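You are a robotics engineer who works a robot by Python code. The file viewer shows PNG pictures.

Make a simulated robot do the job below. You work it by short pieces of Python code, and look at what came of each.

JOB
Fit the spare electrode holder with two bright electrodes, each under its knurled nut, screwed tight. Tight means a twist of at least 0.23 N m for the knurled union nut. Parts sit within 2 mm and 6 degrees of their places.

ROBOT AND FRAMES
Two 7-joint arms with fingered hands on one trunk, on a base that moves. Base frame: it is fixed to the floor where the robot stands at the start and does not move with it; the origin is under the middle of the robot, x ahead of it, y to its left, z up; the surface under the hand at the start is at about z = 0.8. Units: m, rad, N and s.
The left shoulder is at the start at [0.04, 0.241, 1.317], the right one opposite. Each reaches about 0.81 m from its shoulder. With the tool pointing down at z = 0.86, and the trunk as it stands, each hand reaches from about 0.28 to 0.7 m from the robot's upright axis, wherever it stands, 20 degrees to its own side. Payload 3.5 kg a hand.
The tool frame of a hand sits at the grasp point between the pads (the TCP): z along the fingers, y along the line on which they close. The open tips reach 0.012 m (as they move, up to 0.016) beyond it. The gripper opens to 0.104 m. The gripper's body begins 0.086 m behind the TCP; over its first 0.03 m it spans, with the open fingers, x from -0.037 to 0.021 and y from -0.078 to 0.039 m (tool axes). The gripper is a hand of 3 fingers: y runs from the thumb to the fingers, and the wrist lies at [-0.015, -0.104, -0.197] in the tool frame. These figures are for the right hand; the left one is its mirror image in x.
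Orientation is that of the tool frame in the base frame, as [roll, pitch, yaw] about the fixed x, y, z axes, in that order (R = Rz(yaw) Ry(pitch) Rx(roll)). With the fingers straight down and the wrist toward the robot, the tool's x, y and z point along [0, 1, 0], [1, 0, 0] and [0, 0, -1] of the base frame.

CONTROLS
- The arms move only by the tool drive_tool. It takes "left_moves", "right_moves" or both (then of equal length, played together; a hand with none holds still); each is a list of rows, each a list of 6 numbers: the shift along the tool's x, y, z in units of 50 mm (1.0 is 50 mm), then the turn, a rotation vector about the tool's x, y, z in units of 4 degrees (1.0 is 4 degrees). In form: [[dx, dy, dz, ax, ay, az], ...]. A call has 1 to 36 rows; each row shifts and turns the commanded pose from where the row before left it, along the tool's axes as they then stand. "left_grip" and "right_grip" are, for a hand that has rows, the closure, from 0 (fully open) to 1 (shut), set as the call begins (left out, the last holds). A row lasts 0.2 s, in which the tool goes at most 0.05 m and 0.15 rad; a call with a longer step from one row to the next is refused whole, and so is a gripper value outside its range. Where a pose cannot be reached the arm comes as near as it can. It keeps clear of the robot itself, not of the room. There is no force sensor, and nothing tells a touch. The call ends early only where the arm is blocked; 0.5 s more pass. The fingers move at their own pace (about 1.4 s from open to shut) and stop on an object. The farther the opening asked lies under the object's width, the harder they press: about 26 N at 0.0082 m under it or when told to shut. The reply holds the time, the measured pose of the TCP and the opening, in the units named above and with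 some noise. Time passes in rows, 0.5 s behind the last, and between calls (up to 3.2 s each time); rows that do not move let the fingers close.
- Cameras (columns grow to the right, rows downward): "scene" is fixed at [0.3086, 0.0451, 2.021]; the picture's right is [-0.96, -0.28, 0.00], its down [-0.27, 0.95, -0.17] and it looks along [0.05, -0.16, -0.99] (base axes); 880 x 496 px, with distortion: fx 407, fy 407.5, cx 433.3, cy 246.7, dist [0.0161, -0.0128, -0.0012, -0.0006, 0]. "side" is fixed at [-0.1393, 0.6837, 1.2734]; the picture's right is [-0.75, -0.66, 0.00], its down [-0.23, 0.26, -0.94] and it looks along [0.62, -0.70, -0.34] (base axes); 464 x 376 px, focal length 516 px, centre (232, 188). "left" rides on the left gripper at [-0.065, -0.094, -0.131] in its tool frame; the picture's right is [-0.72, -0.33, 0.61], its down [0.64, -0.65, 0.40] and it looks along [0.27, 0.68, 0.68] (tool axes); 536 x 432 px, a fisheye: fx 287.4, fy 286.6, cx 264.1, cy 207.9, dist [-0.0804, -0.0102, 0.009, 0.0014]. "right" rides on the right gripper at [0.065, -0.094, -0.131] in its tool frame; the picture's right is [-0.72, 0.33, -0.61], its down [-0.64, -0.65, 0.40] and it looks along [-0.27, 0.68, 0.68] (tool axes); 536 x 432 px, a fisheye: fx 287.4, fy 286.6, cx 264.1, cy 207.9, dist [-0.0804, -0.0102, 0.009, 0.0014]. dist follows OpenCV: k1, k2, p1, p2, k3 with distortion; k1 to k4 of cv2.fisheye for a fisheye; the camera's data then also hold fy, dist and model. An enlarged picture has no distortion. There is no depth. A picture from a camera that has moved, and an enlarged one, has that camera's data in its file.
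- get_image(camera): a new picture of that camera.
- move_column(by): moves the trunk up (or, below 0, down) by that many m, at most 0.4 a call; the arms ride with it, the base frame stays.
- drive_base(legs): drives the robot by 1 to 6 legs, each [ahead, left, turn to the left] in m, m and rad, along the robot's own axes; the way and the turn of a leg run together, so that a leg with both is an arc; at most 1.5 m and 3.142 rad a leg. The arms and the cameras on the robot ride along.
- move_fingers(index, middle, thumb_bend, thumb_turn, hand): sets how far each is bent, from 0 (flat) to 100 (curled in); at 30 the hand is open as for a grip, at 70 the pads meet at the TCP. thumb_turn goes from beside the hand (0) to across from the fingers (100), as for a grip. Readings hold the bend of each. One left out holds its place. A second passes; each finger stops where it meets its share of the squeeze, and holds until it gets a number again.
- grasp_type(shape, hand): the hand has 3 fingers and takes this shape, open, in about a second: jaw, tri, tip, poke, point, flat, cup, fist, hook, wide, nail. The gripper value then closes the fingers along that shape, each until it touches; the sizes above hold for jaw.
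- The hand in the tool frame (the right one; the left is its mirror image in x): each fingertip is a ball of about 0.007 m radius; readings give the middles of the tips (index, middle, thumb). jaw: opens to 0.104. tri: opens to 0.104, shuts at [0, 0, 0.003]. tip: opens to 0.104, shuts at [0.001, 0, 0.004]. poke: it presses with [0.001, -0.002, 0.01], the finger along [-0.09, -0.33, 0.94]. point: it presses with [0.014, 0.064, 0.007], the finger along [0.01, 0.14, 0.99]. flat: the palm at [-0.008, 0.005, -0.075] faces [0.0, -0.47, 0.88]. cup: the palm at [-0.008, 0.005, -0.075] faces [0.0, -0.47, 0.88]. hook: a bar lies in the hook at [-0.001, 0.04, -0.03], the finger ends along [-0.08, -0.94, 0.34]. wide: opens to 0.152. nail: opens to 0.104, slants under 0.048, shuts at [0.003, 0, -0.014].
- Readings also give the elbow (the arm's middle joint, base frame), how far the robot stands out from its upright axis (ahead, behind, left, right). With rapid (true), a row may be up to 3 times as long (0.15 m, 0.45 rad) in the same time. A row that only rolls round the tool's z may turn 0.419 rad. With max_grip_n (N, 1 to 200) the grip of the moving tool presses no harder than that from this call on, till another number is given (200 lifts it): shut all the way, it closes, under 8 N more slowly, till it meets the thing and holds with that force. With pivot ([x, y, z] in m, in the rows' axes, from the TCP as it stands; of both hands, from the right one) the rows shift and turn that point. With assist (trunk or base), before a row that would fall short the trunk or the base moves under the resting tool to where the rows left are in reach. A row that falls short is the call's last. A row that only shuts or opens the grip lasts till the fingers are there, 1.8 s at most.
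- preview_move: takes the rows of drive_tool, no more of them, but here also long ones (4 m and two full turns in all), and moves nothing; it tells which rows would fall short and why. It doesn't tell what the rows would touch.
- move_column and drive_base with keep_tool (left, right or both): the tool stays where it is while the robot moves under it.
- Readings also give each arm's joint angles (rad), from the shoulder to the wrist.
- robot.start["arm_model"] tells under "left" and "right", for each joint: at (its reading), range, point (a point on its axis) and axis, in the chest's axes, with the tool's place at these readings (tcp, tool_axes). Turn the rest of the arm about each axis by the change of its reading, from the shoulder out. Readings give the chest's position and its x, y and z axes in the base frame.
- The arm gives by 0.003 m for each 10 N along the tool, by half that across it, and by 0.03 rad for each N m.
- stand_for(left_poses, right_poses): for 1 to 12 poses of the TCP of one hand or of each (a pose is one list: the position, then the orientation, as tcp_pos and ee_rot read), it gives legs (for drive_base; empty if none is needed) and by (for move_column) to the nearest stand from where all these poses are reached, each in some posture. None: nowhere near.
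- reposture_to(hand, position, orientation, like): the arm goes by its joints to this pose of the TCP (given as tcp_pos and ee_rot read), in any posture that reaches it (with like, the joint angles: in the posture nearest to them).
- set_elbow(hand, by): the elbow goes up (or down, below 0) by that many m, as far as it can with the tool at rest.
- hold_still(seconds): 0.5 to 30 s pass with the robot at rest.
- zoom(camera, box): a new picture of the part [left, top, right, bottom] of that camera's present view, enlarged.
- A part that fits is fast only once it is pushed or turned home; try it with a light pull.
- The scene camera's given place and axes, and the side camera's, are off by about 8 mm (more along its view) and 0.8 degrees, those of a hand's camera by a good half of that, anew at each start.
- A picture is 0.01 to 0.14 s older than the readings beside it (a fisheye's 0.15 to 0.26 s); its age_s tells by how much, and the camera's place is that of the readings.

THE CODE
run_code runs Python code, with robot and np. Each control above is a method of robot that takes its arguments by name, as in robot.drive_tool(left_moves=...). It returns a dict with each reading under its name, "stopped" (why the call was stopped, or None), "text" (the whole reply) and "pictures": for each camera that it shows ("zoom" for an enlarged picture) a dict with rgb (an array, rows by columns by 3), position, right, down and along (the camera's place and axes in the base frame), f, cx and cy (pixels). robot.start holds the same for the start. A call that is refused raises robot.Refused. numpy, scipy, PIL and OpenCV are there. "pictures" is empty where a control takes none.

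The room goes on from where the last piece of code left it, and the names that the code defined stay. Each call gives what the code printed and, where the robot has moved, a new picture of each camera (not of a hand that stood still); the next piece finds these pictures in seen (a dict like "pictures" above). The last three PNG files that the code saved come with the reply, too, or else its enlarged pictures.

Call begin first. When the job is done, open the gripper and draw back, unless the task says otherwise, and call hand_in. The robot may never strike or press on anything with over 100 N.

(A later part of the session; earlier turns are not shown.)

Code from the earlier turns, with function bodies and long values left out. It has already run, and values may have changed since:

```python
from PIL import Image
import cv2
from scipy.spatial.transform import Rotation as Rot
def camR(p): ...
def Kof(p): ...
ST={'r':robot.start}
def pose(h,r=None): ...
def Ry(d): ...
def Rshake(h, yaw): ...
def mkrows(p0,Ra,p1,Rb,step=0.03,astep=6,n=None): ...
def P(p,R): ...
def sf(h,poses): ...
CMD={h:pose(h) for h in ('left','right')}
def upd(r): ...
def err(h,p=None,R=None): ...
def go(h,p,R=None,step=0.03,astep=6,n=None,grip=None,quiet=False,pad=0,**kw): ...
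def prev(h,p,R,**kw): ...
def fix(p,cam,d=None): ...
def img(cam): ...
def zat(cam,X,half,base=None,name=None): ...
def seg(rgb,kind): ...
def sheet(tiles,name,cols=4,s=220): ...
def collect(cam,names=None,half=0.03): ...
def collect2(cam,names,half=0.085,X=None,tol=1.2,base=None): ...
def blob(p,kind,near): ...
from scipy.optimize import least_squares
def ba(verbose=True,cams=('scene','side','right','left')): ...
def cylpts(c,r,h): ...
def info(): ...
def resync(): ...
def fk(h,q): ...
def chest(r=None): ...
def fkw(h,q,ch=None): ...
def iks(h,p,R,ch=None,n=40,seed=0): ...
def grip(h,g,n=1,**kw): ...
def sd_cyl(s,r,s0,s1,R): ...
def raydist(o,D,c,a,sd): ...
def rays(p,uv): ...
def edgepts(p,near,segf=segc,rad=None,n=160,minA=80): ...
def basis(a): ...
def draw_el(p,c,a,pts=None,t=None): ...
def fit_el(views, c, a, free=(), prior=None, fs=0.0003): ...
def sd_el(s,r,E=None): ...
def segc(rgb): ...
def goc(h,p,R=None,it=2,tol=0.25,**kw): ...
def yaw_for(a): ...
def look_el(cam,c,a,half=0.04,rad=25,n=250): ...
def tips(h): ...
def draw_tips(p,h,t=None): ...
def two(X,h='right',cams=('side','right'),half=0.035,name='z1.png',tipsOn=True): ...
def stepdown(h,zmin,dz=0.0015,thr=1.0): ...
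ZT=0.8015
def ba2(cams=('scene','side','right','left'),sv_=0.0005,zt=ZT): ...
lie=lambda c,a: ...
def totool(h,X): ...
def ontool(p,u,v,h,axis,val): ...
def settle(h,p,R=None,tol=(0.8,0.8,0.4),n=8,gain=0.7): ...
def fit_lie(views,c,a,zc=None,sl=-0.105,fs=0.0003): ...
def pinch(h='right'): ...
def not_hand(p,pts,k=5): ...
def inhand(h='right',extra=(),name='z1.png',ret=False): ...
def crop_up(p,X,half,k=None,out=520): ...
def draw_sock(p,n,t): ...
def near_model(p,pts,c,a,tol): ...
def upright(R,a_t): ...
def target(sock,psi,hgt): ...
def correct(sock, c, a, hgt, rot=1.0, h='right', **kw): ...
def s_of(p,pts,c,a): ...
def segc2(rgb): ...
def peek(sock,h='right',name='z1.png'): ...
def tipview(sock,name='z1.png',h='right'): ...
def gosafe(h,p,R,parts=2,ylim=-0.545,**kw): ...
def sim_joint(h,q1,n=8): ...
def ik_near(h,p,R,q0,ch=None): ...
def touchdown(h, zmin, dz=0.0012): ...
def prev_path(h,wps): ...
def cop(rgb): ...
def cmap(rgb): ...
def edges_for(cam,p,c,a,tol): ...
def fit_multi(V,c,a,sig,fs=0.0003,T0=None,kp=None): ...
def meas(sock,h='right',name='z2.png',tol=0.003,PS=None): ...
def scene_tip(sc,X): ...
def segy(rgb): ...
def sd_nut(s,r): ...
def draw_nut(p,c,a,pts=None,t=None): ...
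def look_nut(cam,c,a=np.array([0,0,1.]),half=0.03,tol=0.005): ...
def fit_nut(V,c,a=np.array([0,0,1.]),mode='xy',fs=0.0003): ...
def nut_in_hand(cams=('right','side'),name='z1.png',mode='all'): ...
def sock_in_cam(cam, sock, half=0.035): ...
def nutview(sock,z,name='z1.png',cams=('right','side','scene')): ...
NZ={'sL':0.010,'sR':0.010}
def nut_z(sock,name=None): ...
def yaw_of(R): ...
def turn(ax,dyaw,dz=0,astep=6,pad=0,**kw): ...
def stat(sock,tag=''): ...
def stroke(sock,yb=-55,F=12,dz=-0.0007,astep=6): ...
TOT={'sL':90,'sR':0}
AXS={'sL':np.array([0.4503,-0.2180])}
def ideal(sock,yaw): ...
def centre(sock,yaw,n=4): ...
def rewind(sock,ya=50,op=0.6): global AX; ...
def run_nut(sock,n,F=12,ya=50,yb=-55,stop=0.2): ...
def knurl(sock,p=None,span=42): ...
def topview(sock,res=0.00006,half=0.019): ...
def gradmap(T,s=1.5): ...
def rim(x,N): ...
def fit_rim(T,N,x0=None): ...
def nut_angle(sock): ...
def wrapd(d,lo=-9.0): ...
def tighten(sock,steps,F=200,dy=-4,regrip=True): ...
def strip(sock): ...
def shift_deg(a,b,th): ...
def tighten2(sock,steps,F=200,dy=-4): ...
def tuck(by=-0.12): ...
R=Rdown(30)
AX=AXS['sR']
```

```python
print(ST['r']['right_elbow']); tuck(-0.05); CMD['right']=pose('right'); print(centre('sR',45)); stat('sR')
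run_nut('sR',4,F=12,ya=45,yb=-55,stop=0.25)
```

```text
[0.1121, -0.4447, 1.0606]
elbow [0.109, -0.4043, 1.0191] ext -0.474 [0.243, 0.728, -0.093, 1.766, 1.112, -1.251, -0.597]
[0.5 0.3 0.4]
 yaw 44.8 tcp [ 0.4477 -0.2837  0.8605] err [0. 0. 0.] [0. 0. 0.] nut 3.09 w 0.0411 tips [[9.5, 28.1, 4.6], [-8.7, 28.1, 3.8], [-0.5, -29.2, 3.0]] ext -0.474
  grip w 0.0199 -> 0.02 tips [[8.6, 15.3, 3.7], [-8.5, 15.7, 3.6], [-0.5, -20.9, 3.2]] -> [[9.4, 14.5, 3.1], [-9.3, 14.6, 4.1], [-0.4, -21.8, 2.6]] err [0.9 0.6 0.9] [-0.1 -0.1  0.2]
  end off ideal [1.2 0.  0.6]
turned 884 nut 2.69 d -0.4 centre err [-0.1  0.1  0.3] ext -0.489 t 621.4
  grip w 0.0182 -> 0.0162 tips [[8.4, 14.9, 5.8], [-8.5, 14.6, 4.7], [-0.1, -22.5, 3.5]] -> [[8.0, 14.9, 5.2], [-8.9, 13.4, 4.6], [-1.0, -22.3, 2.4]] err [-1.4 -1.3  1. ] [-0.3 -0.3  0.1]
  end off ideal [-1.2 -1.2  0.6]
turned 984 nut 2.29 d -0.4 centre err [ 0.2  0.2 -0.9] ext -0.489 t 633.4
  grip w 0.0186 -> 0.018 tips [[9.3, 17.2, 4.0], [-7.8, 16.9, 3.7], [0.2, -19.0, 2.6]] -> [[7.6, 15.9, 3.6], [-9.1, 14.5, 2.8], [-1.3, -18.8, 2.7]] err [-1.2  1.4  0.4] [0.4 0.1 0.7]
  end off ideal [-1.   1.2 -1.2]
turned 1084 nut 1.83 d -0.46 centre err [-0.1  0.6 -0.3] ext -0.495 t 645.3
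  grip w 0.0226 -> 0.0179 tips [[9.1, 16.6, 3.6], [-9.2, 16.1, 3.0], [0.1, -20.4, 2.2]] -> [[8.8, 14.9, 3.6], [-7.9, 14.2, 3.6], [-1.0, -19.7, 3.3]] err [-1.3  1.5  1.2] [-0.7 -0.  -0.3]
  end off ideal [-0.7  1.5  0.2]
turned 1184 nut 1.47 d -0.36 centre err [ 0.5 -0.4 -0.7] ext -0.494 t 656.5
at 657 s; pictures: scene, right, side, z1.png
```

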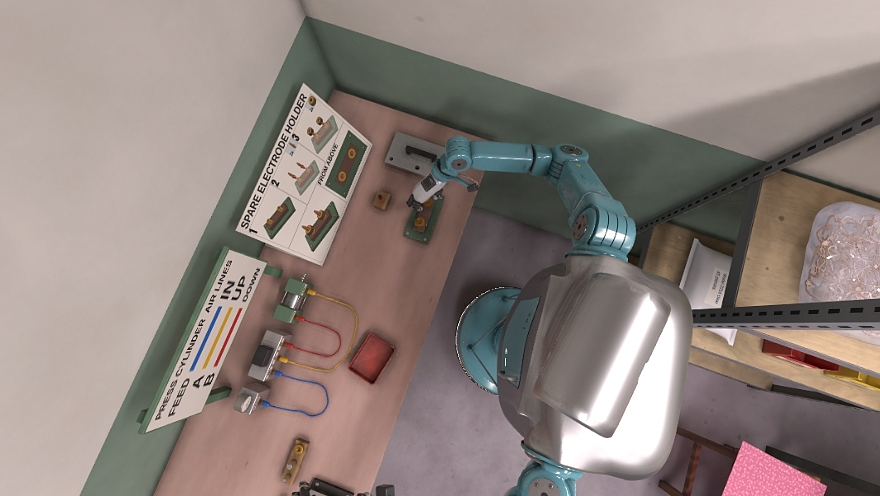

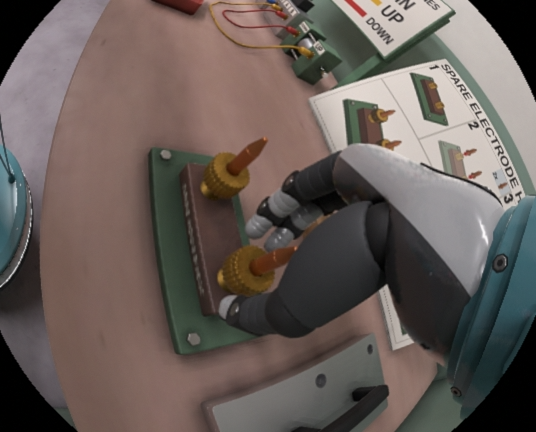

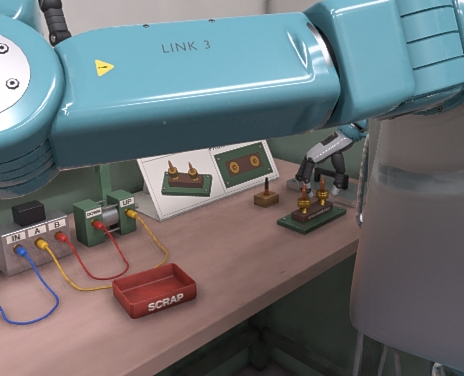

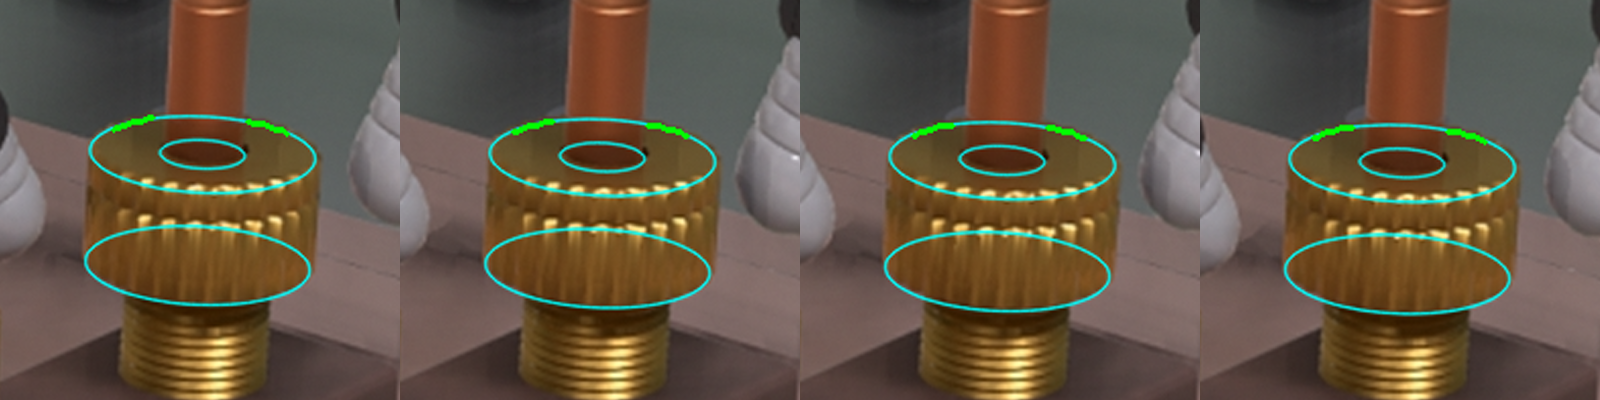

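```python
run_nut('sR',2,F=12,ya=45,yb=-55,stop=0.25)
```

```text
grip w 0.0185 -> 0.0165 tips [[9.9, 13.3, 4.9], [-9.5, 15.8, 3.4], [-0.2, -21.2, 2.2]] -> [[9.7, 15.1, 4.9], [-8.6, 14.5, 4.2], [1.1, -19.8, 3.1]] err [-0.1  0.3  0.2] [ 0.   0.2 -0.2]
  end off ideal [-0.5 -0.1 -1.2]
turned 1284 nut 1.03 d -0.44 centre err [ 0.9  0.7 -0.1] ext -0.5 t 666.0
  grip w 0.0179 -> 0.0169 tips [[11.0, 12.4, 4.8], [-8.9, 13.9, 3.9], [-0.1, -22.3, 2.9]] -> [[9.5, 12.0, 4.1], [-8.7, 14.0, 4.0], [-1.2, -22.8, 2.6]] err [ 0.9 -0.2  0.4] [ 0.2 -0.1 -0.3]
  end off ideal [ 1.5 -1.2 -0.4]
turned 1384 nut 0.62 d -0.41 centre err [ 0.9 -0.3  0.4] ext -0.503 t 675.9
at 676 s; pictures: scene, side, z1.png
```

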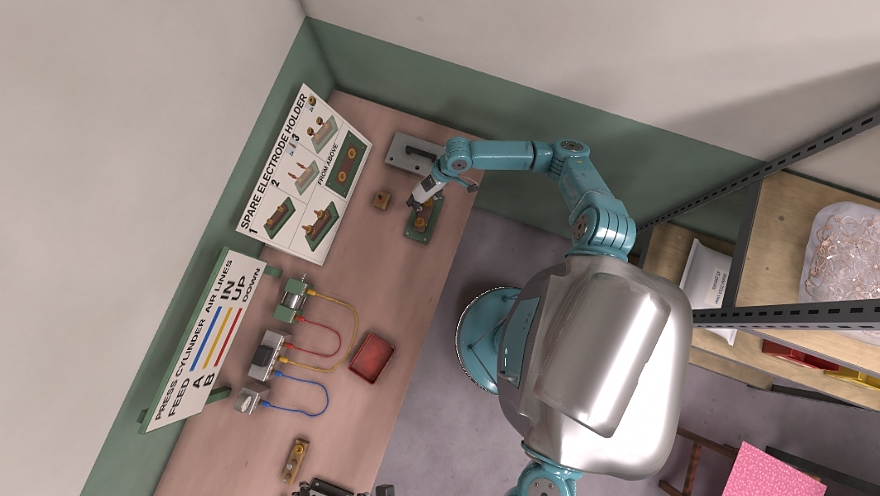

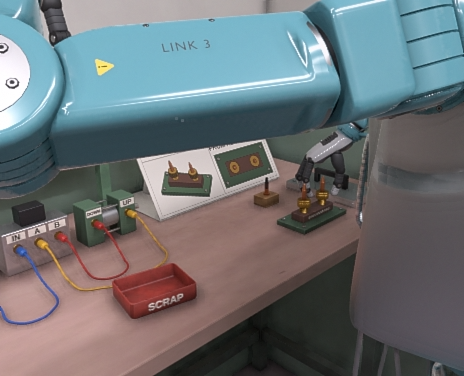

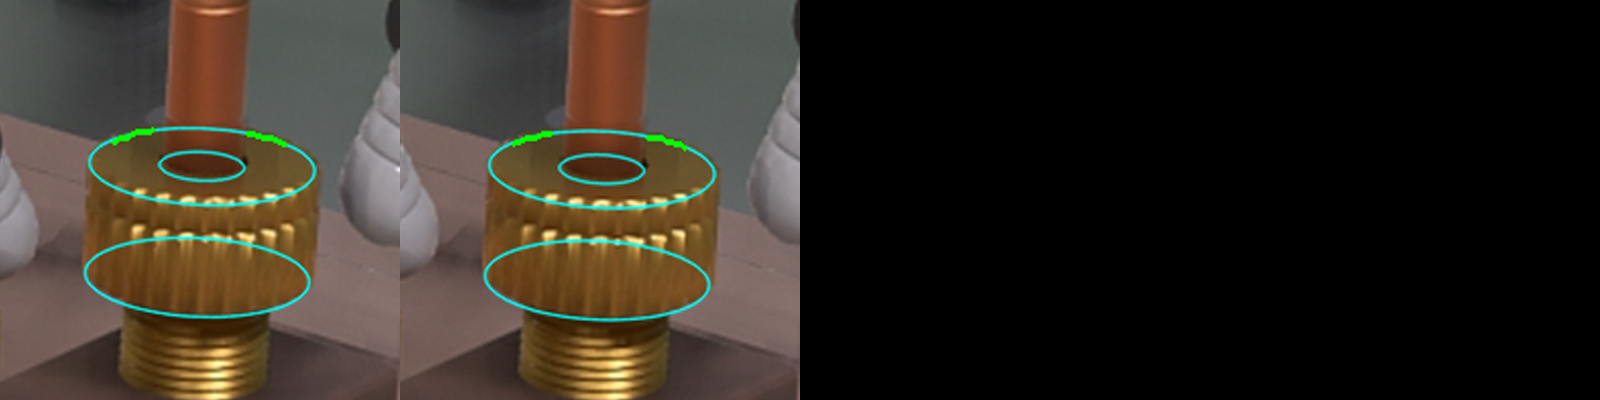

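```python
stroke('sR',-5,12,dz=-0.0003); TOT['sR']+=50
Z0=0.8557
print(rewind('sR',45),ST['cerr'],TOT['sR']); stat('sR')
tighten2('sR',8,F=12)
```

```text
grip w 0.02 -> 0.0192 tips [[9.3, 14.2, 3.2], [-8.6, 14.8, 3.7], [1.4, -20.7, 3.2]] -> [[9.3, 14.2, 3.2], [-8.5, 13.8, 4.2], [0.4, -21.5, 3.7]] err [-0.   2.   0.5] [ 0.2  0.  -0.2]
0.46 [-0.4 -0.6 -0.8] 1434
 yaw 44.9 tcp [ 0.4468 -0.2846  0.8557] err [0. 0. 0.] [0. 0. 0.] nut 0.46 w 0.0404 tips [[9.4, 28.4, 4.1], [-8.6, 28.2, 4.1], [0.0, -28.9, 2.8]] ext -0.508
gripped 0.0196 [[8.2, 15.5, 4.3], [-9.4, 15.9, 3.8], [1.4, -20.3, 2.8]]
hand -3.6 nut -0.4 corr 0.98 err [0.9 0.9 0.2] [ 0.15 -0.26  0.39] w 0.0196 [[8.2, 15.5, 4.3], [-9.0, 15.7, 3.8], [0.1, -19.6, 3.7]]
hand -8.0 nut -4.5 corr 0.98 err [0.8 0.8 0.4] [ 0.09 -0.02  0.04] w 0.0189 [[8.2, 15.5, 4.3], [-9.0, 15.7, 3.8], [0.1, -19.6, 3.7]]
hand -11.7 nut -8.8 corr 0.97 err [0.8 0.7 0.3] [ 0.34 -0.2   0.31] w 0.0189 [[8.2, 15.5, 4.3], [-9.0, 15.7, 3.8], [0.1, -19.6, 3.7]]
hand -15.8 nut -12.9 corr 0.97 err [0.6 0.6 0.5] [ 0.34 -0.15  0.24] w 0.0185 [[8.2, 15.5, 4.3], [-9.2, 16.0, 5.7], [0.1, -19.6, 3.7]]
hand -20.0 nut -16.9 corr 0.96 err [0.8 0.7 0.3] [ 0.57 -0.13  0.  ] w 0.0185 [[8.2, 15.5, 4.3], [-8.5, 15.6, 5.1], [0.1, -19.6, 3.7]]
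hand -24.0 nut -21.0 corr 0.97 err [0.9 0.8 0.4] [ 0.21 -0.06 -0.01] w 0.0185 [[8.2, 15.5, 4.3], [-8.5, 15.6, 5.1], [0.1, -19.6, 3.7]]
hand -27.9 nut -24.9 corr 0.95 err [1.2 0.8 0.4] [ 0.44 -0.06  0.1 ] w 0.0185 [[9.4, 14.1, 3.3], [-9.4, 16.0, 4.1], [0.1, -19.6, 3.7]]
hand -32.0 nut -29.1 corr 0.95 err [1.  0.8 0.6] [ 0.07 -0.29  0.03] w 0.0184 [[9.4, 14.1, 3.3], [-9.4, 16.0, 4.1], [0.1, -19.6, 3.7]]
at 692 s; pictures: scene, right, side, z1.png
```

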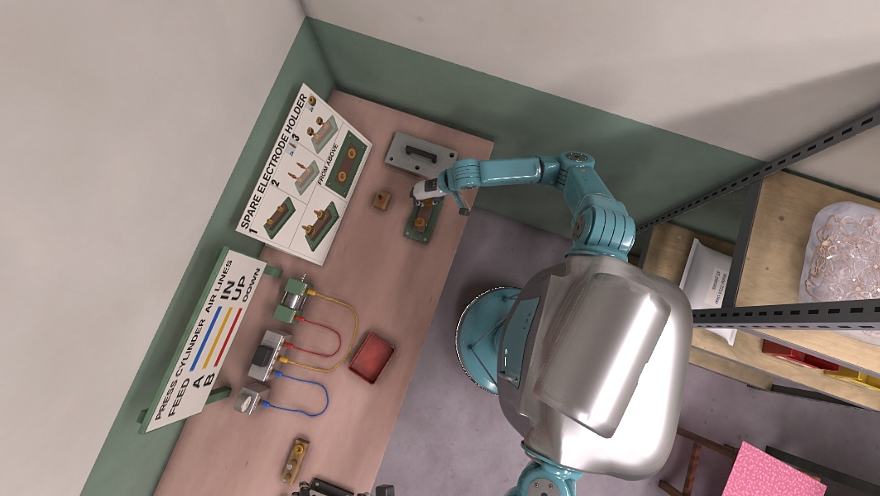

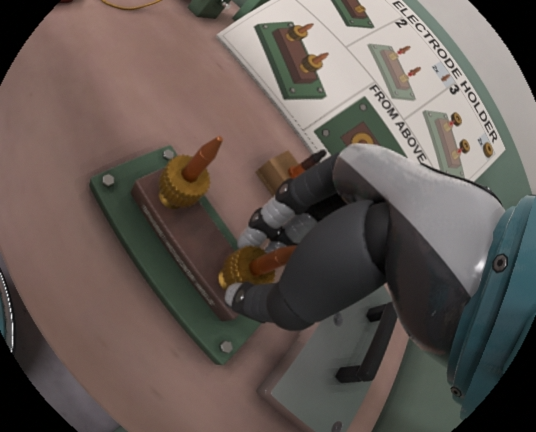

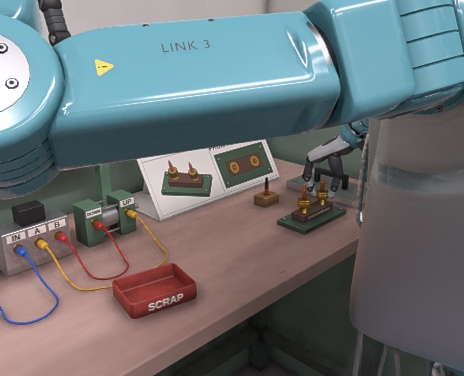

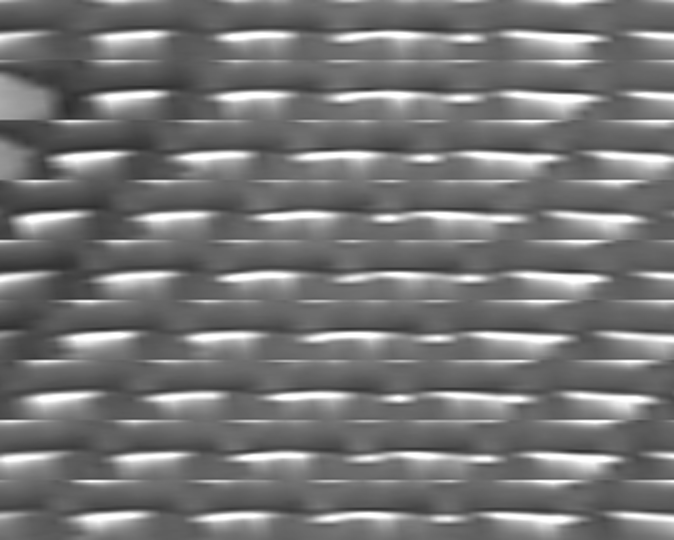

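```python
def tighten3(sock,steps,F=200,dy=-4,stall=3,lagmax=1.0):
    th,s0,M0=strip(sock); Ms=[M0]; tot=0; ns=0
    r=upd(robot.drive_tool(right_moves=[[0.]*6],right_grip=1.0,max_grip_n=F)); r=upd(robot.hold_still(seconds=0.5)); CMD['right']=pose('right'); y0=yaw_of(pose('right')[1])
    print('gripped',r['right_width'],(np.array(r['right_fingertips'])*1000).round(1).tolist())
    for i in range(steps):
        r=turn(AXS[sock],dy,pad=1); th,s,M=strip(sock); d,cc=shift_deg(s0,s,th); tot+=d; s0=s; Ms.append(M); e=err('right')
        print('hand',round(yaw_of(pose('right')[1])-y0,1),'nut',round(tot,1),'corr',round(cc,2),'err',e[0].round(1),e[1].round(2),'w',r['right_width'],(np.array(r['right_fingertips'])*1000).round(1).tolist())
        ns=ns+1 if (abs(d)<1.0 and i>0) else 0
        if r['stopped'] or np.linalg.norm(e[0])>4.5 or ns>=stall or abs(e[1][2])>lagmax: break
    Image.fromarray(cv2.resize(np.uint8(np.clip(np.vstack([m[:30] for m in Ms])/2.2,0,255)),None,fx=2,fy=2,interpolation=cv2.INTER_CUBIC)).save('z1.png')
    return tot
TOT['sR']+=29
print(rewind('sR',45),ST['cerr'],TOT['sR']); stat('sR')
d=tighten3('sR',10,F=12,stall=2); TOT['sR']-=d; print(TOT)
```

```text
0.36 [ 0.8 -0.7  0.4] 1463
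 yaw 45.3 tcp [ 0.448  -0.2847  0.8568] err [0. 0. 0.] [0. 0. 0.] nut 0.39 w 0.0404 tips [[8.8, 27.9, 4.0], [-9.2, 28.5, 4.4], [0.0, -28.7, 3.7]] ext -0.511
gripped 0.0212 [[9.1, 16.1, 3.5], [-9.5, 16.1, 3.0], [-0.4, -20.3, 3.3]]
hand -3.9 nut -0.2 corr 1.0 err [-1.   1.5 -1.5] [-0.23  0.26  0.11] w 0.0205 [[9.1, 16.1, 3.5], [-9.5, 16.1, 3.0], [-1.3, -20.5, 3.3]]
hand -7.9 nut -3.9 corr 0.98 err [-1.   1.7 -1.5] [-0.07  0.09  0.09] w 0.0205 [[9.1, 16.1, 3.5], [-9.5, 16.1, 3.0], [-1.3, -20.5, 3.3]]
hand -11.8 nut -7.5 corr 0.97 err [-0.8  1.5 -1.5] [-0.01  0.13  0.2 ] w 0.019 [[9.7, 15.4, 4.1], [-9.5, 16.1, 3.0], [-1.3, -20.5, 3.3]]
hand -15.9 nut -11.8 corr 0.96 err [-1.   0.8 -0.3] [0.04 0.28 0.07] w 0.0194 [[9.7, 15.4, 4.1], [-9.5, 16.1, 3.0], [-0.4, -19.3, 3.2]]
hand -19.9 nut -16.7 corr 0.95 err [-0.9  0.9 -0.6] [-0.25  0.13  0.06] w 0.0197 [[9.7, 15.4, 4.1], [-9.5, 16.1, 3.0], [-0.4, -19.3, 3.2]]
hand -23.7 nut -19.7 corr 0.99 err [-1.   1.  -0.6] [-0.12  0.14  0.34] w 0.0197 [[9.7, 15.4, 4.1], [-9.5, 16.1, 3.0], [-0.4, -19.3, 3.2]]
hand -27.7 nut -23.6 corr 0.95 err [-1.   1.5 -0.6] [0.   0.   0.33] w 0.0197 [[9.3, 16.1, 4.6], [-9.5, 16.1, 3.0], [-0.4, -19.3, 3.2]]
hand -31.6 nut -27.0 corr 0.96 err [-0.9  1.5 -0.6] [-0.33 -0.08  0.37] w 0.0197 [[9.3, 16.1, 4.6], [-9.5, 16.1, 3.0], [-0.4, -19.3, 3.2]]
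hand -35.8 nut -31.7 corr 0.96 err [-0.8  1.3 -0.4] [-0.22  0.26  0.25] w 0.0191 [[9.3, 16.1, 4.6], [-9.5, 16.1, 3.0], [-0.1, -20.3, 2.9]]
hand -39.7 nut -34.9 corr 0.96 err [-0.6  1.4 -0.4] [-0.18  0.1   0.29] w 0.019 [[9.3, 16.1, 4.6], [-8.0, 15.7, 3.1], [-0.1, -20.3, 2.9]]
{'sL': 1455, 'sR': np.float64(1497.9285714285704)}
at 702 s; pictures: scene, right, side, z1.png
```

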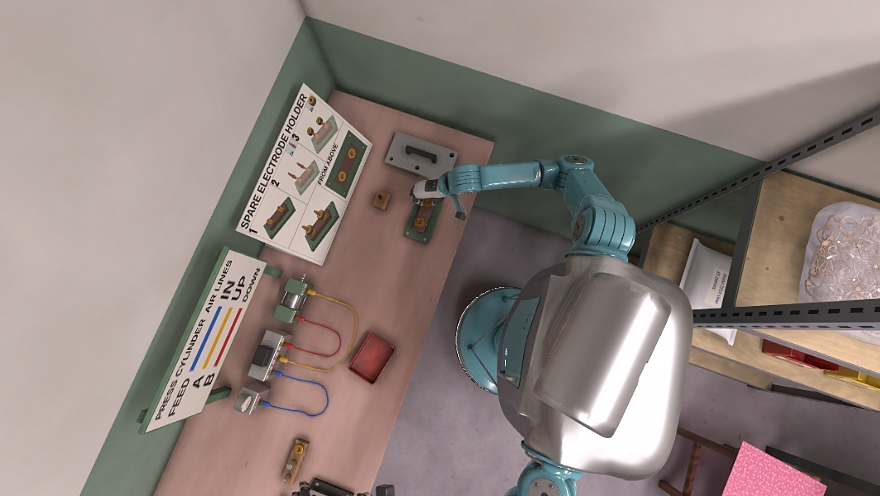

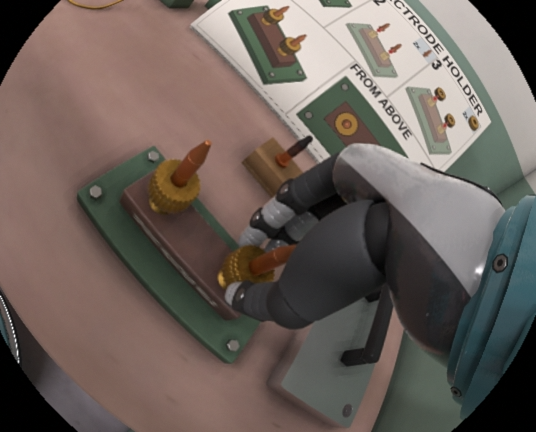

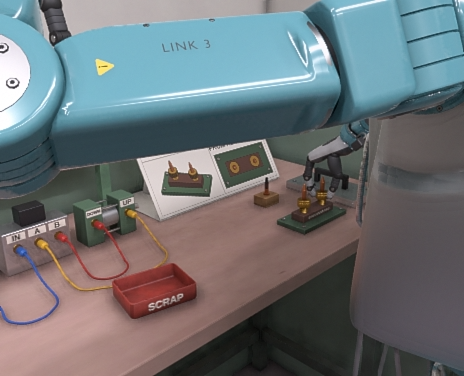

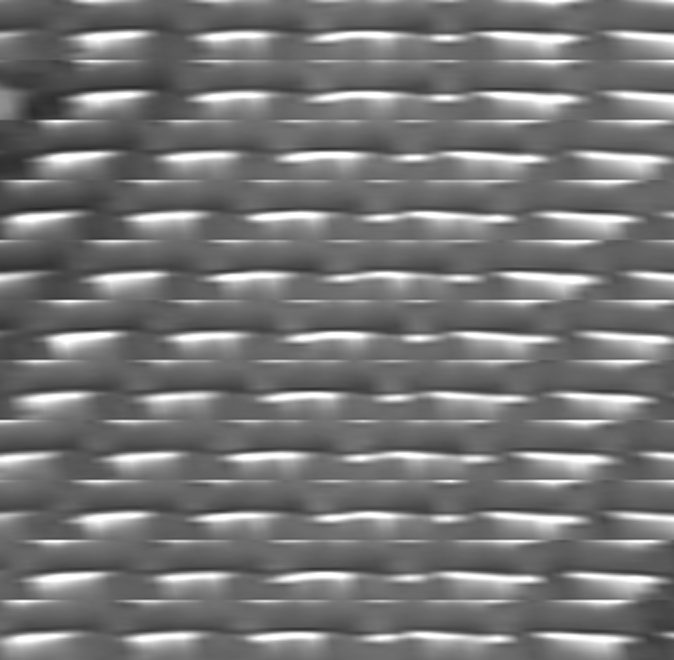

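```python
print(rewind('sR',45),ST['cerr'],TOT['sR']); stat('sR')
d=tighten3('sR',10,F=200,stall=2,lagmax=0.95); TOT['sR']-=d; print(TOT)
```

```text
0.28 [-0.8  0.2 -0.5] 1497.9285714285704
 yaw 44.9 tcp [ 0.4464 -0.2838  0.8558] err [0. 0. 0.] [0. 0. 0.] nut 0.26 w 0.0407 tips [[8.1, 28.3, 3.6], [-9.6, 28.2, 4.1], [-0.5, -28.6, 2.7]] ext -0.515
gripped 0.0185 [[7.9, 15.8, 4.1], [-10.2, 14.2, 3.2], [-1.7, -19.0, 3.3]]
hand -3.5 nut -0.4 corr 0.99 err [-0.2  0.4  0.1] [0.05 0.12 0.51] w 0.018 [[8.5, 14.3, 2.8], [-10.2, 14.2, 3.2], [-1.8, -19.5, 2.7]]
hand -7.5 nut -0.9 corr 1.0 err [-1.5  2.4  0.4] [0.02 0.17 0.49] w 0.0177 [[7.9, 13.9, 3.2], [-9.7, 14.2, 3.6], [-2.7, -18.9, 3.3]]
hand -11.4 nut -2.1 corr 1.0 err [-1.2  2.2  0.4] [-0.35  0.12  0.6 ] w 0.0169 [[9.3, 14.5, 2.4], [-9.7, 14.2, 3.6], [-2.7, -18.9, 3.3]]
hand -15.5 nut -5.8 corr 0.97 err [-1.4  0.2  0.1] [-0.19 -0.37  0.47] w 0.017 [[9.3, 14.5, 2.4], [-9.7, 14.2, 3.6], [-2.7, -18.9, 3.3]]
hand -19.4 nut -11.6 corr 0.95 err [-1.1 -0.2  0.2] [-0.26  0.02  0.63] w 0.0166 [[9.3, 14.3, 3.2], [-9.6, 13.8, 3.3], [-2.1, -18.7, 3.5]]
hand -23.3 nut -15.2 corr 0.96 err [-0.6 -0.6  0.2] [-0.17  0.13  0.68] w 0.0164 [[9.3, 14.3, 3.2], [-9.6, 13.8, 3.3], [-2.1, -18.7, 3.5]]
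hand -27.2 nut -19.5 corr 0.95 err [-0.6 -0.4  0.3] [-0.09 -0.09  0.78] w 0.0162 [[8.6, 14.7, 4.0], [-9.6, 13.8, 3.3], [-2.1, -18.7, 3.5]]
hand -31.3 nut -23.8 corr 0.97 err [-0.4 -0.2  0.3] [ 0.07 -0.04  0.66] w 0.0162 [[7.4, 14.0, 3.5], [-9.6, 13.8, 3.3], [-1.9, -19.4, 3.6]]
hand -35.2 nut -27.6 corr 0.95 err [-0.5 -0.4  0.3] [-0.28 -0.05  0.76] w 0.0162 [[7.4, 14.0, 3.5], [-9.6, 13.8, 3.3], [-0.9, -19.2, 3.1]]
hand -39.5 nut -31.7 corr 0.94 err [-0.5 -0.3  0.5] [-0.06 -0.01  0.52] w 0.0161 [[8.2, 15.3, 4.5], [-9.6, 13.8, 3.3], [-0.9, -19.2, 3.1]]
{'sL': 1455, 'sR': np.float64(1529.6428571428553)}
at 714 s; pictures: scene, right, side, z1.png
```

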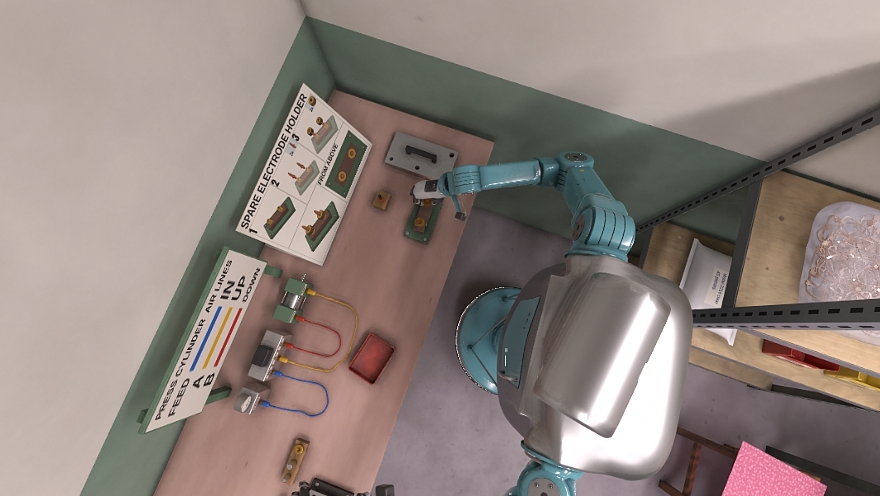

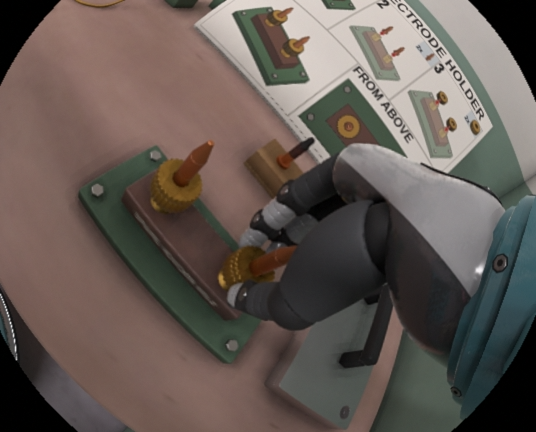

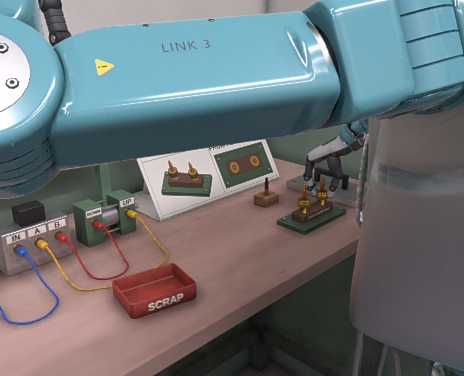

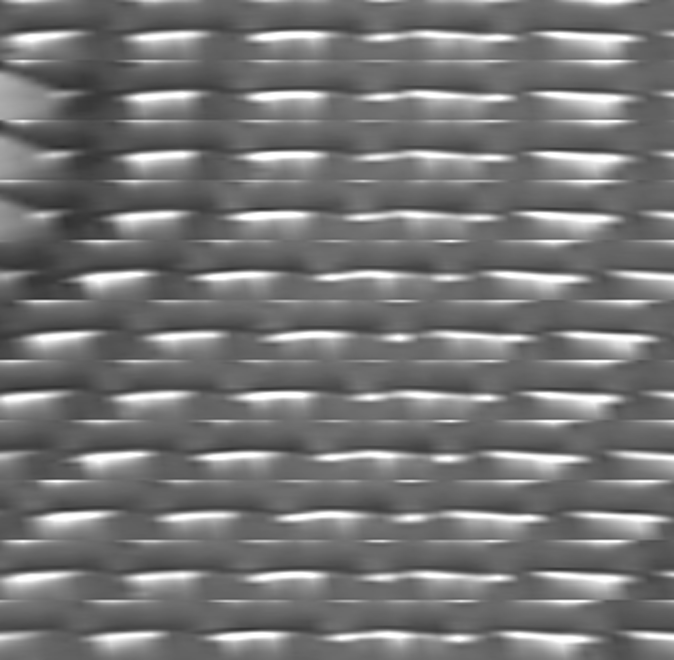

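```python
print(rewind('sR',43),ST['cerr'],TOT['sR']); stat('sR')
d=tighten3('sR',10,F=200,stall=4,lagmax=1.05); TOT['sR']-=d; print(TOT)
```

```text
0.18 [ 2.2  1.  -1.2] 1529.6428571428553
 yaw 43.0 tcp [ 0.4495 -0.283   0.855 ] err [0. 0. 0.] [0. 0. 0.] nut 0.2 w 0.0418 tips [[8.8, 28.3, 4.1], [-9.2, 27.3, 3.8], [-0.1, -28.6, 2.9]] ext -0.518
gripped 0.0166 [[10.1, 12.1, 4.1], [-8.6, 12.4, 5.0], [1.2, -23.5, 2.7]]
hand -3.7 nut 0.0 corr 0.99 err [-0.3  0.3  0.2] [0.09 0.07 0.28] w 0.0164 [[10.1, 12.1, 4.1], [-10.6, 12.4, 3.7], [-0.2, -21.8, 2.8]]
hand -7.7 nut -0.2 corr 0.99 err [-2.2  1.4  1.2] [0.33 0.23 0.32] w 0.0149 [[8.2, 11.1, 4.1], [-8.3, 13.0, 4.0], [-2.0, -21.6, 3.1]]
hand -11.6 nut -0.4 corr 1.0 err [-2.4  1.9  1.3] [ 0.24 -0.06  0.37] w 0.0149 [[8.0, 10.8, 4.3], [-8.3, 13.0, 4.0], [-3.0, -21.6, 2.7]]
hand -15.7 nut -0.4 corr 1.0 err [-0.9  0.9  1.5] [0.05 0.03 0.3 ] w 0.0143 [[9.9, 13.0, 3.9], [-12.1, 10.4, 2.7], [-2.3, -21.5, 1.8]]
hand -19.8 nut -0.4 corr 0.99 err [ 0.1 -2.1  2. ] [-0.16 -0.07  0.23] w 0.0141 [[8.4, 13.8, 3.6], [-8.0, 9.7, 4.2], [-0.6, -20.7, 3.1]]
{'sL': 1455, 'sR': np.float64(1530.0714285714266)}
at 726 s; pictures: scene, right, side, z1.png
```

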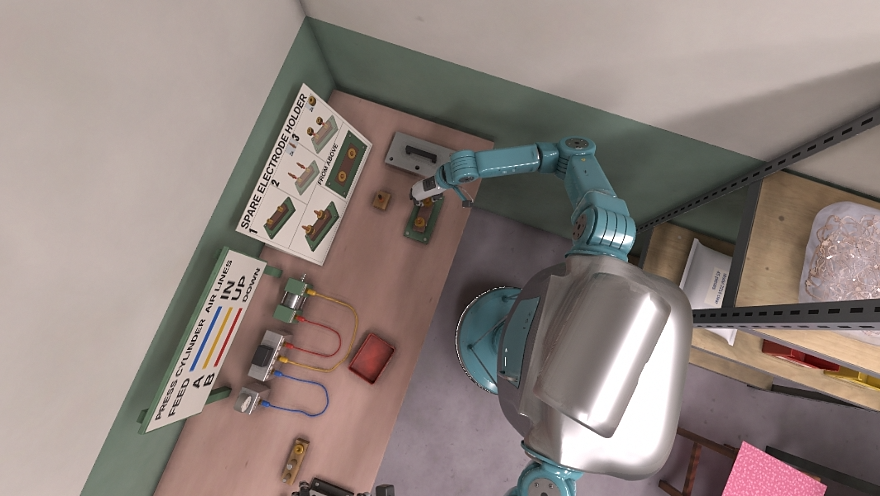

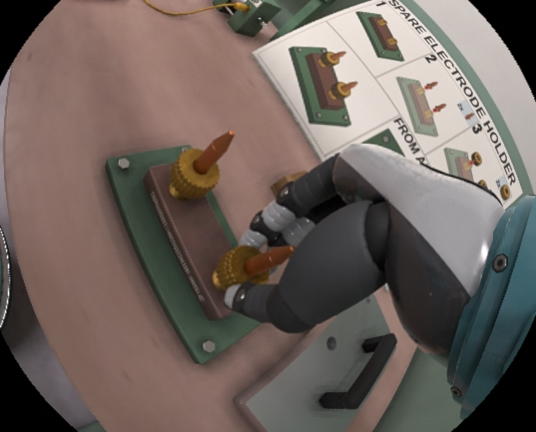

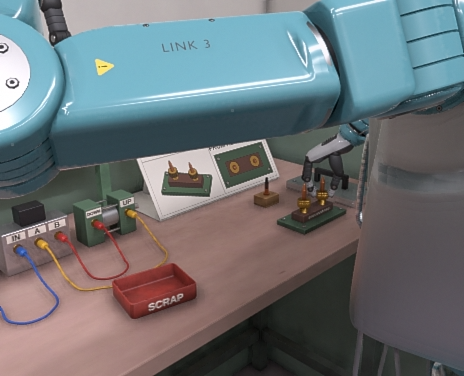

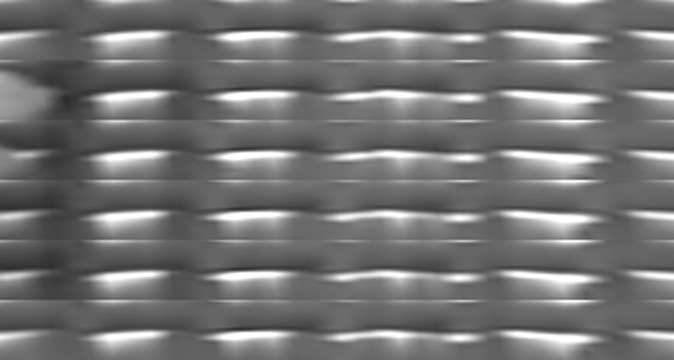

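```python
upd(robot.drive_tool(right_moves=[[0.]*6],right_grip=0.8,max_grip_n=5))
print(rewind('sR',42),ST['cerr']); 
for i in range(3):
    e=centre('sR',42); print(e)
    if np.abs(e).max()<0.9: break
stat('sR')
d=tighten3('sR',9,F=200,stall=5,lagmax=1.05); TOT['sR']-=d; print(TOT)
```

```text
0.2 [-0.4 -0.5 -0. ]
[-0.4 -0.5 -0. ]
 yaw 42.2 tcp [ 0.4469 -0.2846  0.8562] err [0. 0. 0.] [0. 0. 0.] nut 0.2 w 0.0428 tips [[7.7, 27.9, 4.2], [-8.6, 27.4, 4.5], [-0.6, -28.2, 2.7]] ext -0.52
gripped 0.0181 [[8.9, 14.2, 4.2], [-10.3, 14.9, 4.3], [1.7, -20.2, 3.2]]
hand -3.7 nut 0.0 corr 0.99 err [-0.2  0.5  0.2] [0.1  0.15 0.33] w 0.0173 [[8.9, 14.2, 4.2], [-9.3, 16.0, 4.6], [-0.6, -20.2, 2.7]]
hand -8.1 nut 0.0 corr 1.0 err [-0.5  0.7  0.1] [ 0.22  0.08 -0.08] w 0.0166 [[9.4, 13.4, 4.2], [-8.7, 14.5, 4.2], [-1.9, -19.7, 3.3]]
hand -12.0 nut 0.0 corr 1.0 err [-0.6  0.8  0. ] [ 0.36 -0.06 -0.03] w 0.0161 [[10.0, 13.0, 3.8], [-7.0, 16.8, 3.9], [-3.3, -19.1, 3.1]]
hand -15.8 nut -0.2 corr 1.0 err [-0.8  0.7  0.1] [ 0.31 -0.1   0.19] w 0.0159 [[10.0, 13.0, 3.8], [-7.0, 16.8, 3.9], [-3.2, -19.3, 2.2]]
hand -19.4 nut -0.4 corr 1.0 err [-0.7  1.   0. ] [ 0.53 -0.23  0.63] w 0.0158 [[10.0, 13.0, 3.8], [-7.2, 16.1, 4.1], [-3.2, -19.3, 2.2]]
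hand -23.7 nut -0.6 corr 1.0 err [-0.9  0.8 -0.1] [0.58 0.07 0.28] w 0.0157 [[12.0, 11.8, 3.7], [-7.9, 16.2, 4.0], [-2.3, -19.0, 2.1]]
{'sL': 1455, 'sR': np.float64(1530.7142857142837)}
at 734 s; pictures: scene, right, side, z1.png
```

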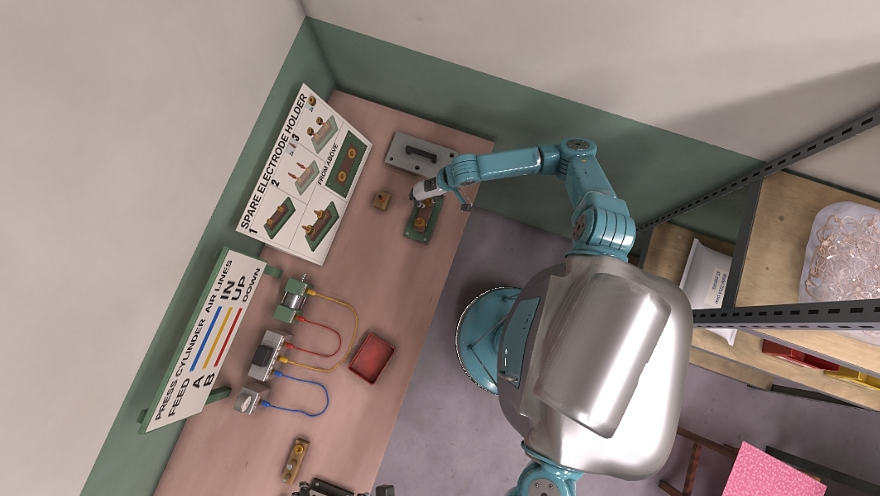

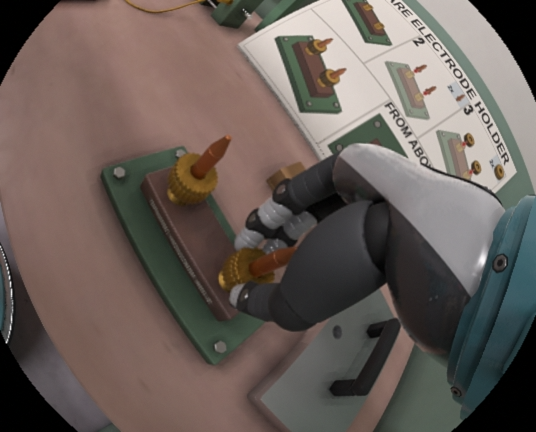

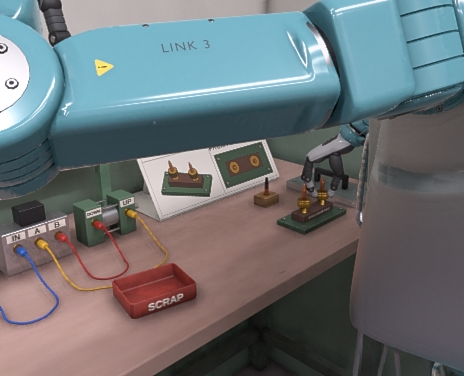

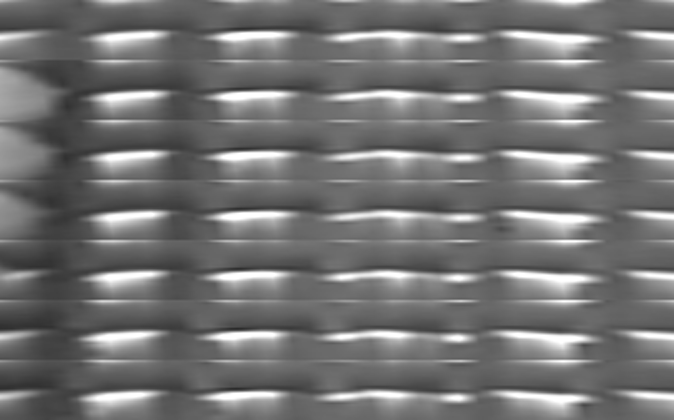

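```python
p=robot.get_image(camera='right'); print(p.keys()); P_load=p['pictures']['right']; print({k:v for k,v in P_load.items() if k!='rgb'})
print(ST['r']['text'])
```

```text
dict_keys(['stopped', 'text', 'taken', 'pictures'])
{'position': array([ 0.3383, -0.254 ,  0.989 ]), 'right': array([ 0.5379, -0.5865,  0.6055]), 'down': array([-0.4225, -0.8092, -0.4084]), 'along': array([ 0.7295, -0.0361, -0.683 ]), 'f': 287.4, 'cx': 264.1, 'cy': 207.9, 'fy': 286.6, 'dist': array([-0.0804, -0.0102,  0.009 ,  0.0014]), 'model': 'fisheye', 'age_s': 0.237}
time_s: 734.3
left_tcp_pos: [0.4131, 0.3964, 1.221]
left_ee_rot: [-3.133, 0.003, 1.741]
left_width: 0.1036
left_shape: jaw
left_bend: [30.0, 30.0, 30.0, 97.0]
left_fingertips: [[-0.0063, 0.0576, 0.0036], [0.0114, 0.0588, 0.0041], [0.0003, -0.0585, 0.0021]]
left_joint angles: [1.318, 1.117, -0.4, 2.098, 1.262, -2.018, 0.808]
left_elbow: [0.1916, 0.5405, 1.2109]
right_tcp_pos: [0.4472, -0.2833, 0.8563]
right_ee_rot: [-3.139, -0.01, 1.89]
right_width: 0.0157
right_shape: tri
right_bend: [66.0, 63.0, 62.0, 100.0]
right_fingertips: [[0.012, 0.0118, 0.0037], [-0.0079, 0.0162, 0.004], [-0.0023, -0.019, 0.0021]]
right_joint angles: [0.192, 0.902, -0.291, 1.934, 0.798, -1.023, 0.169]
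right_elbow: [0.0952, -0.4365, 1.0456]
right joints allow a turn about the tool's z of: [4.014, -3.142]
trunk travel left (down, up): [-0.333, 0.421]
robot x, y, heading: [-0.0083, 0.0361, 0.003]
stands out: [0.511, 0.24, 0.584, 0.549]
chest position: [0.0307, 0.0347, 1.2407]
chest axes: [[0.9948, -0.0004, -0.1021], [0.0004, 1.0, -0.0003], [0.1021, 0.0002, 0.9948]]
at 734 s; pictures: none, as the robot has not moved
```

```python
def urays(p,uv):
    uv=np.asarray(uv,float).reshape(-1,1,2); m=p.get('model')
    if m=='fisheye': n=cv2.fisheye.undistortPoints(uv,Kof(p),np.array(p['dist'],float)[:4])
    elif m=='radial': n=cv2.undistortPoints(uv,Kof(p),np.array(p['dist'],float))
    else: n=(uv-[p['cx'],p['cy']])/p['f']
    v=np.c_[n.reshape(-1,2),np.ones(len(uv))]; return v/np.linalg.norm(v,axis=1)[:,None]
ps=fix(img('scene'),'scene'); v=urays(ps,[[372,144],[320,265],[305,83],[236,232]])@camR(ps).T
atz=lambda v,z:ps['position']+v*(z-ps['position'][2])/v[2]
A_,B_=atz(v[0],ZT),atz(v[1],ZT)
zz=least_squares(lambda z:np.linalg.norm(atz(v[2],z[0])-atz(v[3],z[0]))-np.linalg.norm(A_-B_),[1.0]).x[0]
C_,D_=atz(v[2],zz),atz(v[3],zz); print(A_,B_,C_,D_)
PN=np.cross(B_-A_,(C_+D_)/2-A_); PN/=np.linalg.norm(PN)
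HM=np.full((432,536),255,np.uint8)
cv2.fillPoly(HM,[np.array([[205,230],[250,190],[330,130],[430,140],[536,180],[536,432],[430,432],[390,330],[270,345],[205,320]])],0)
yy,xx=np.mgrid[:432,:536]; HM[np.hypot(xx-264,yy-208)>270]=0; HM[:,:30]=0
def gray(p): return cv2.GaussianBlur(cv2.cvtColor(np.ascontiguousarray(p['rgb']).astype(np.uint8),cv2.COLOR_RGB2GRAY),(0,0),0.7)
def motion(pa,pb,Rt,pt,show=None):
    # motion of the hand from picture pa to pb: shift of the TCP (mm, tool axes), turn (deg, tool axes)
    ga,gb=gray(pa),gray(pb); f=cv2.goodFeaturesToTrack(ga,400,0.02,5,mask=HM)
    g,st,_=cv2.calcOpticalFlowPyrLK(ga,gb,f,None,winSize=(13,13),maxLevel=3,criteria=(3,50,1e-3))
    f2,st2,_=cv2.calcOpticalFlowPyrLK(gb,ga,g,None,winSize=(13,13),maxLevel=3,criteria=(3,50,1e-3))
    ok=(st[:,0]==1)&(st2[:,0]==1)&(np.linalg.norm((f-f2)[:,0],axis=1)<0.3); f=f[ok,0]; g=g[ok,0]
    q=fix(pa,'right'); Rc=camR(q); o=q['position']; va=urays(pa,f)@Rc.T; vb=urays(pb,g)@Rc.T
    t1=(0.818-o[2])/va[:,2]; t2=((A_-o)@PN)/(va@PN); t1[t1<0]=9; t2[t2<0]=9; t=np.minimum(np.minimum(t1,t2),1.0); X=o+va*t[:,None]
    def res(x):
        Q=Rt@Rot.from_rotvec(x[3:]).as_matrix()@Rt.T; o2=pt+Rt@x[:3]+Q@(o-pt); d=X-o2; d/=np.linalg.norm(d,axis=1)[:,None]
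        return ((d-vb@Q.T)*287).ravel()
    s=least_squares(res,np.zeros(6),loss='cauchy',f_scale=0.15,x_scale=0.001)
    if show:
        im=pa['rgb'].copy().astype(np.uint8)
        for a in f: cv2.circle(im,(int(a[0]),int(a[1])),2,(0,255,0),-1)
        Image.fromarray(im).save(show)
    return s.x[:3]*1000,np.degrees(s.x[3:]),len(f),np.median(np.abs(s.fun))
pt,Rt=pose('right'); Pb=img('right'); print('noise',[np.round(x,3) for x in motion(P_load,Pb,Rt,pt,'z1.png')])
r=upd(robot.drive_tool(right_moves=[[0.]*6],right_grip=0.7)); upd(robot.hold_still(seconds=0.5)); Pc=img('right')
print('release',[np.round(x,3) for x in motion(P_load,Pc,Rt,pt)], r['right_width'], r['right_joint angles'], r['right_ee_rot'])
```

```text
[ 0.679  -0.435   0.8015] [ 0.7115 -0.0151  0.8015] [ 0.8177 -0.4409  1.0728] [ 0.8469 -0.0208  1.0728]
noise [array([ 0.044,  0.003, -0.387]), array([0.067, 0.015, 0.016]), np.int64(178), np.float64(0.08)]
release [array([-1.554,  0.095, -0.475]), array([-0.104, -0.001,  3.037]), np.int64(163), np.float64(0.046)] 0.033 [0.192, 0.902, -0.29, 1.934, 0.792, -1.026, 0.176] [-3.139, -0.006, 1.88]
at 736 s; pictures: scene, right, side, z1.png
```

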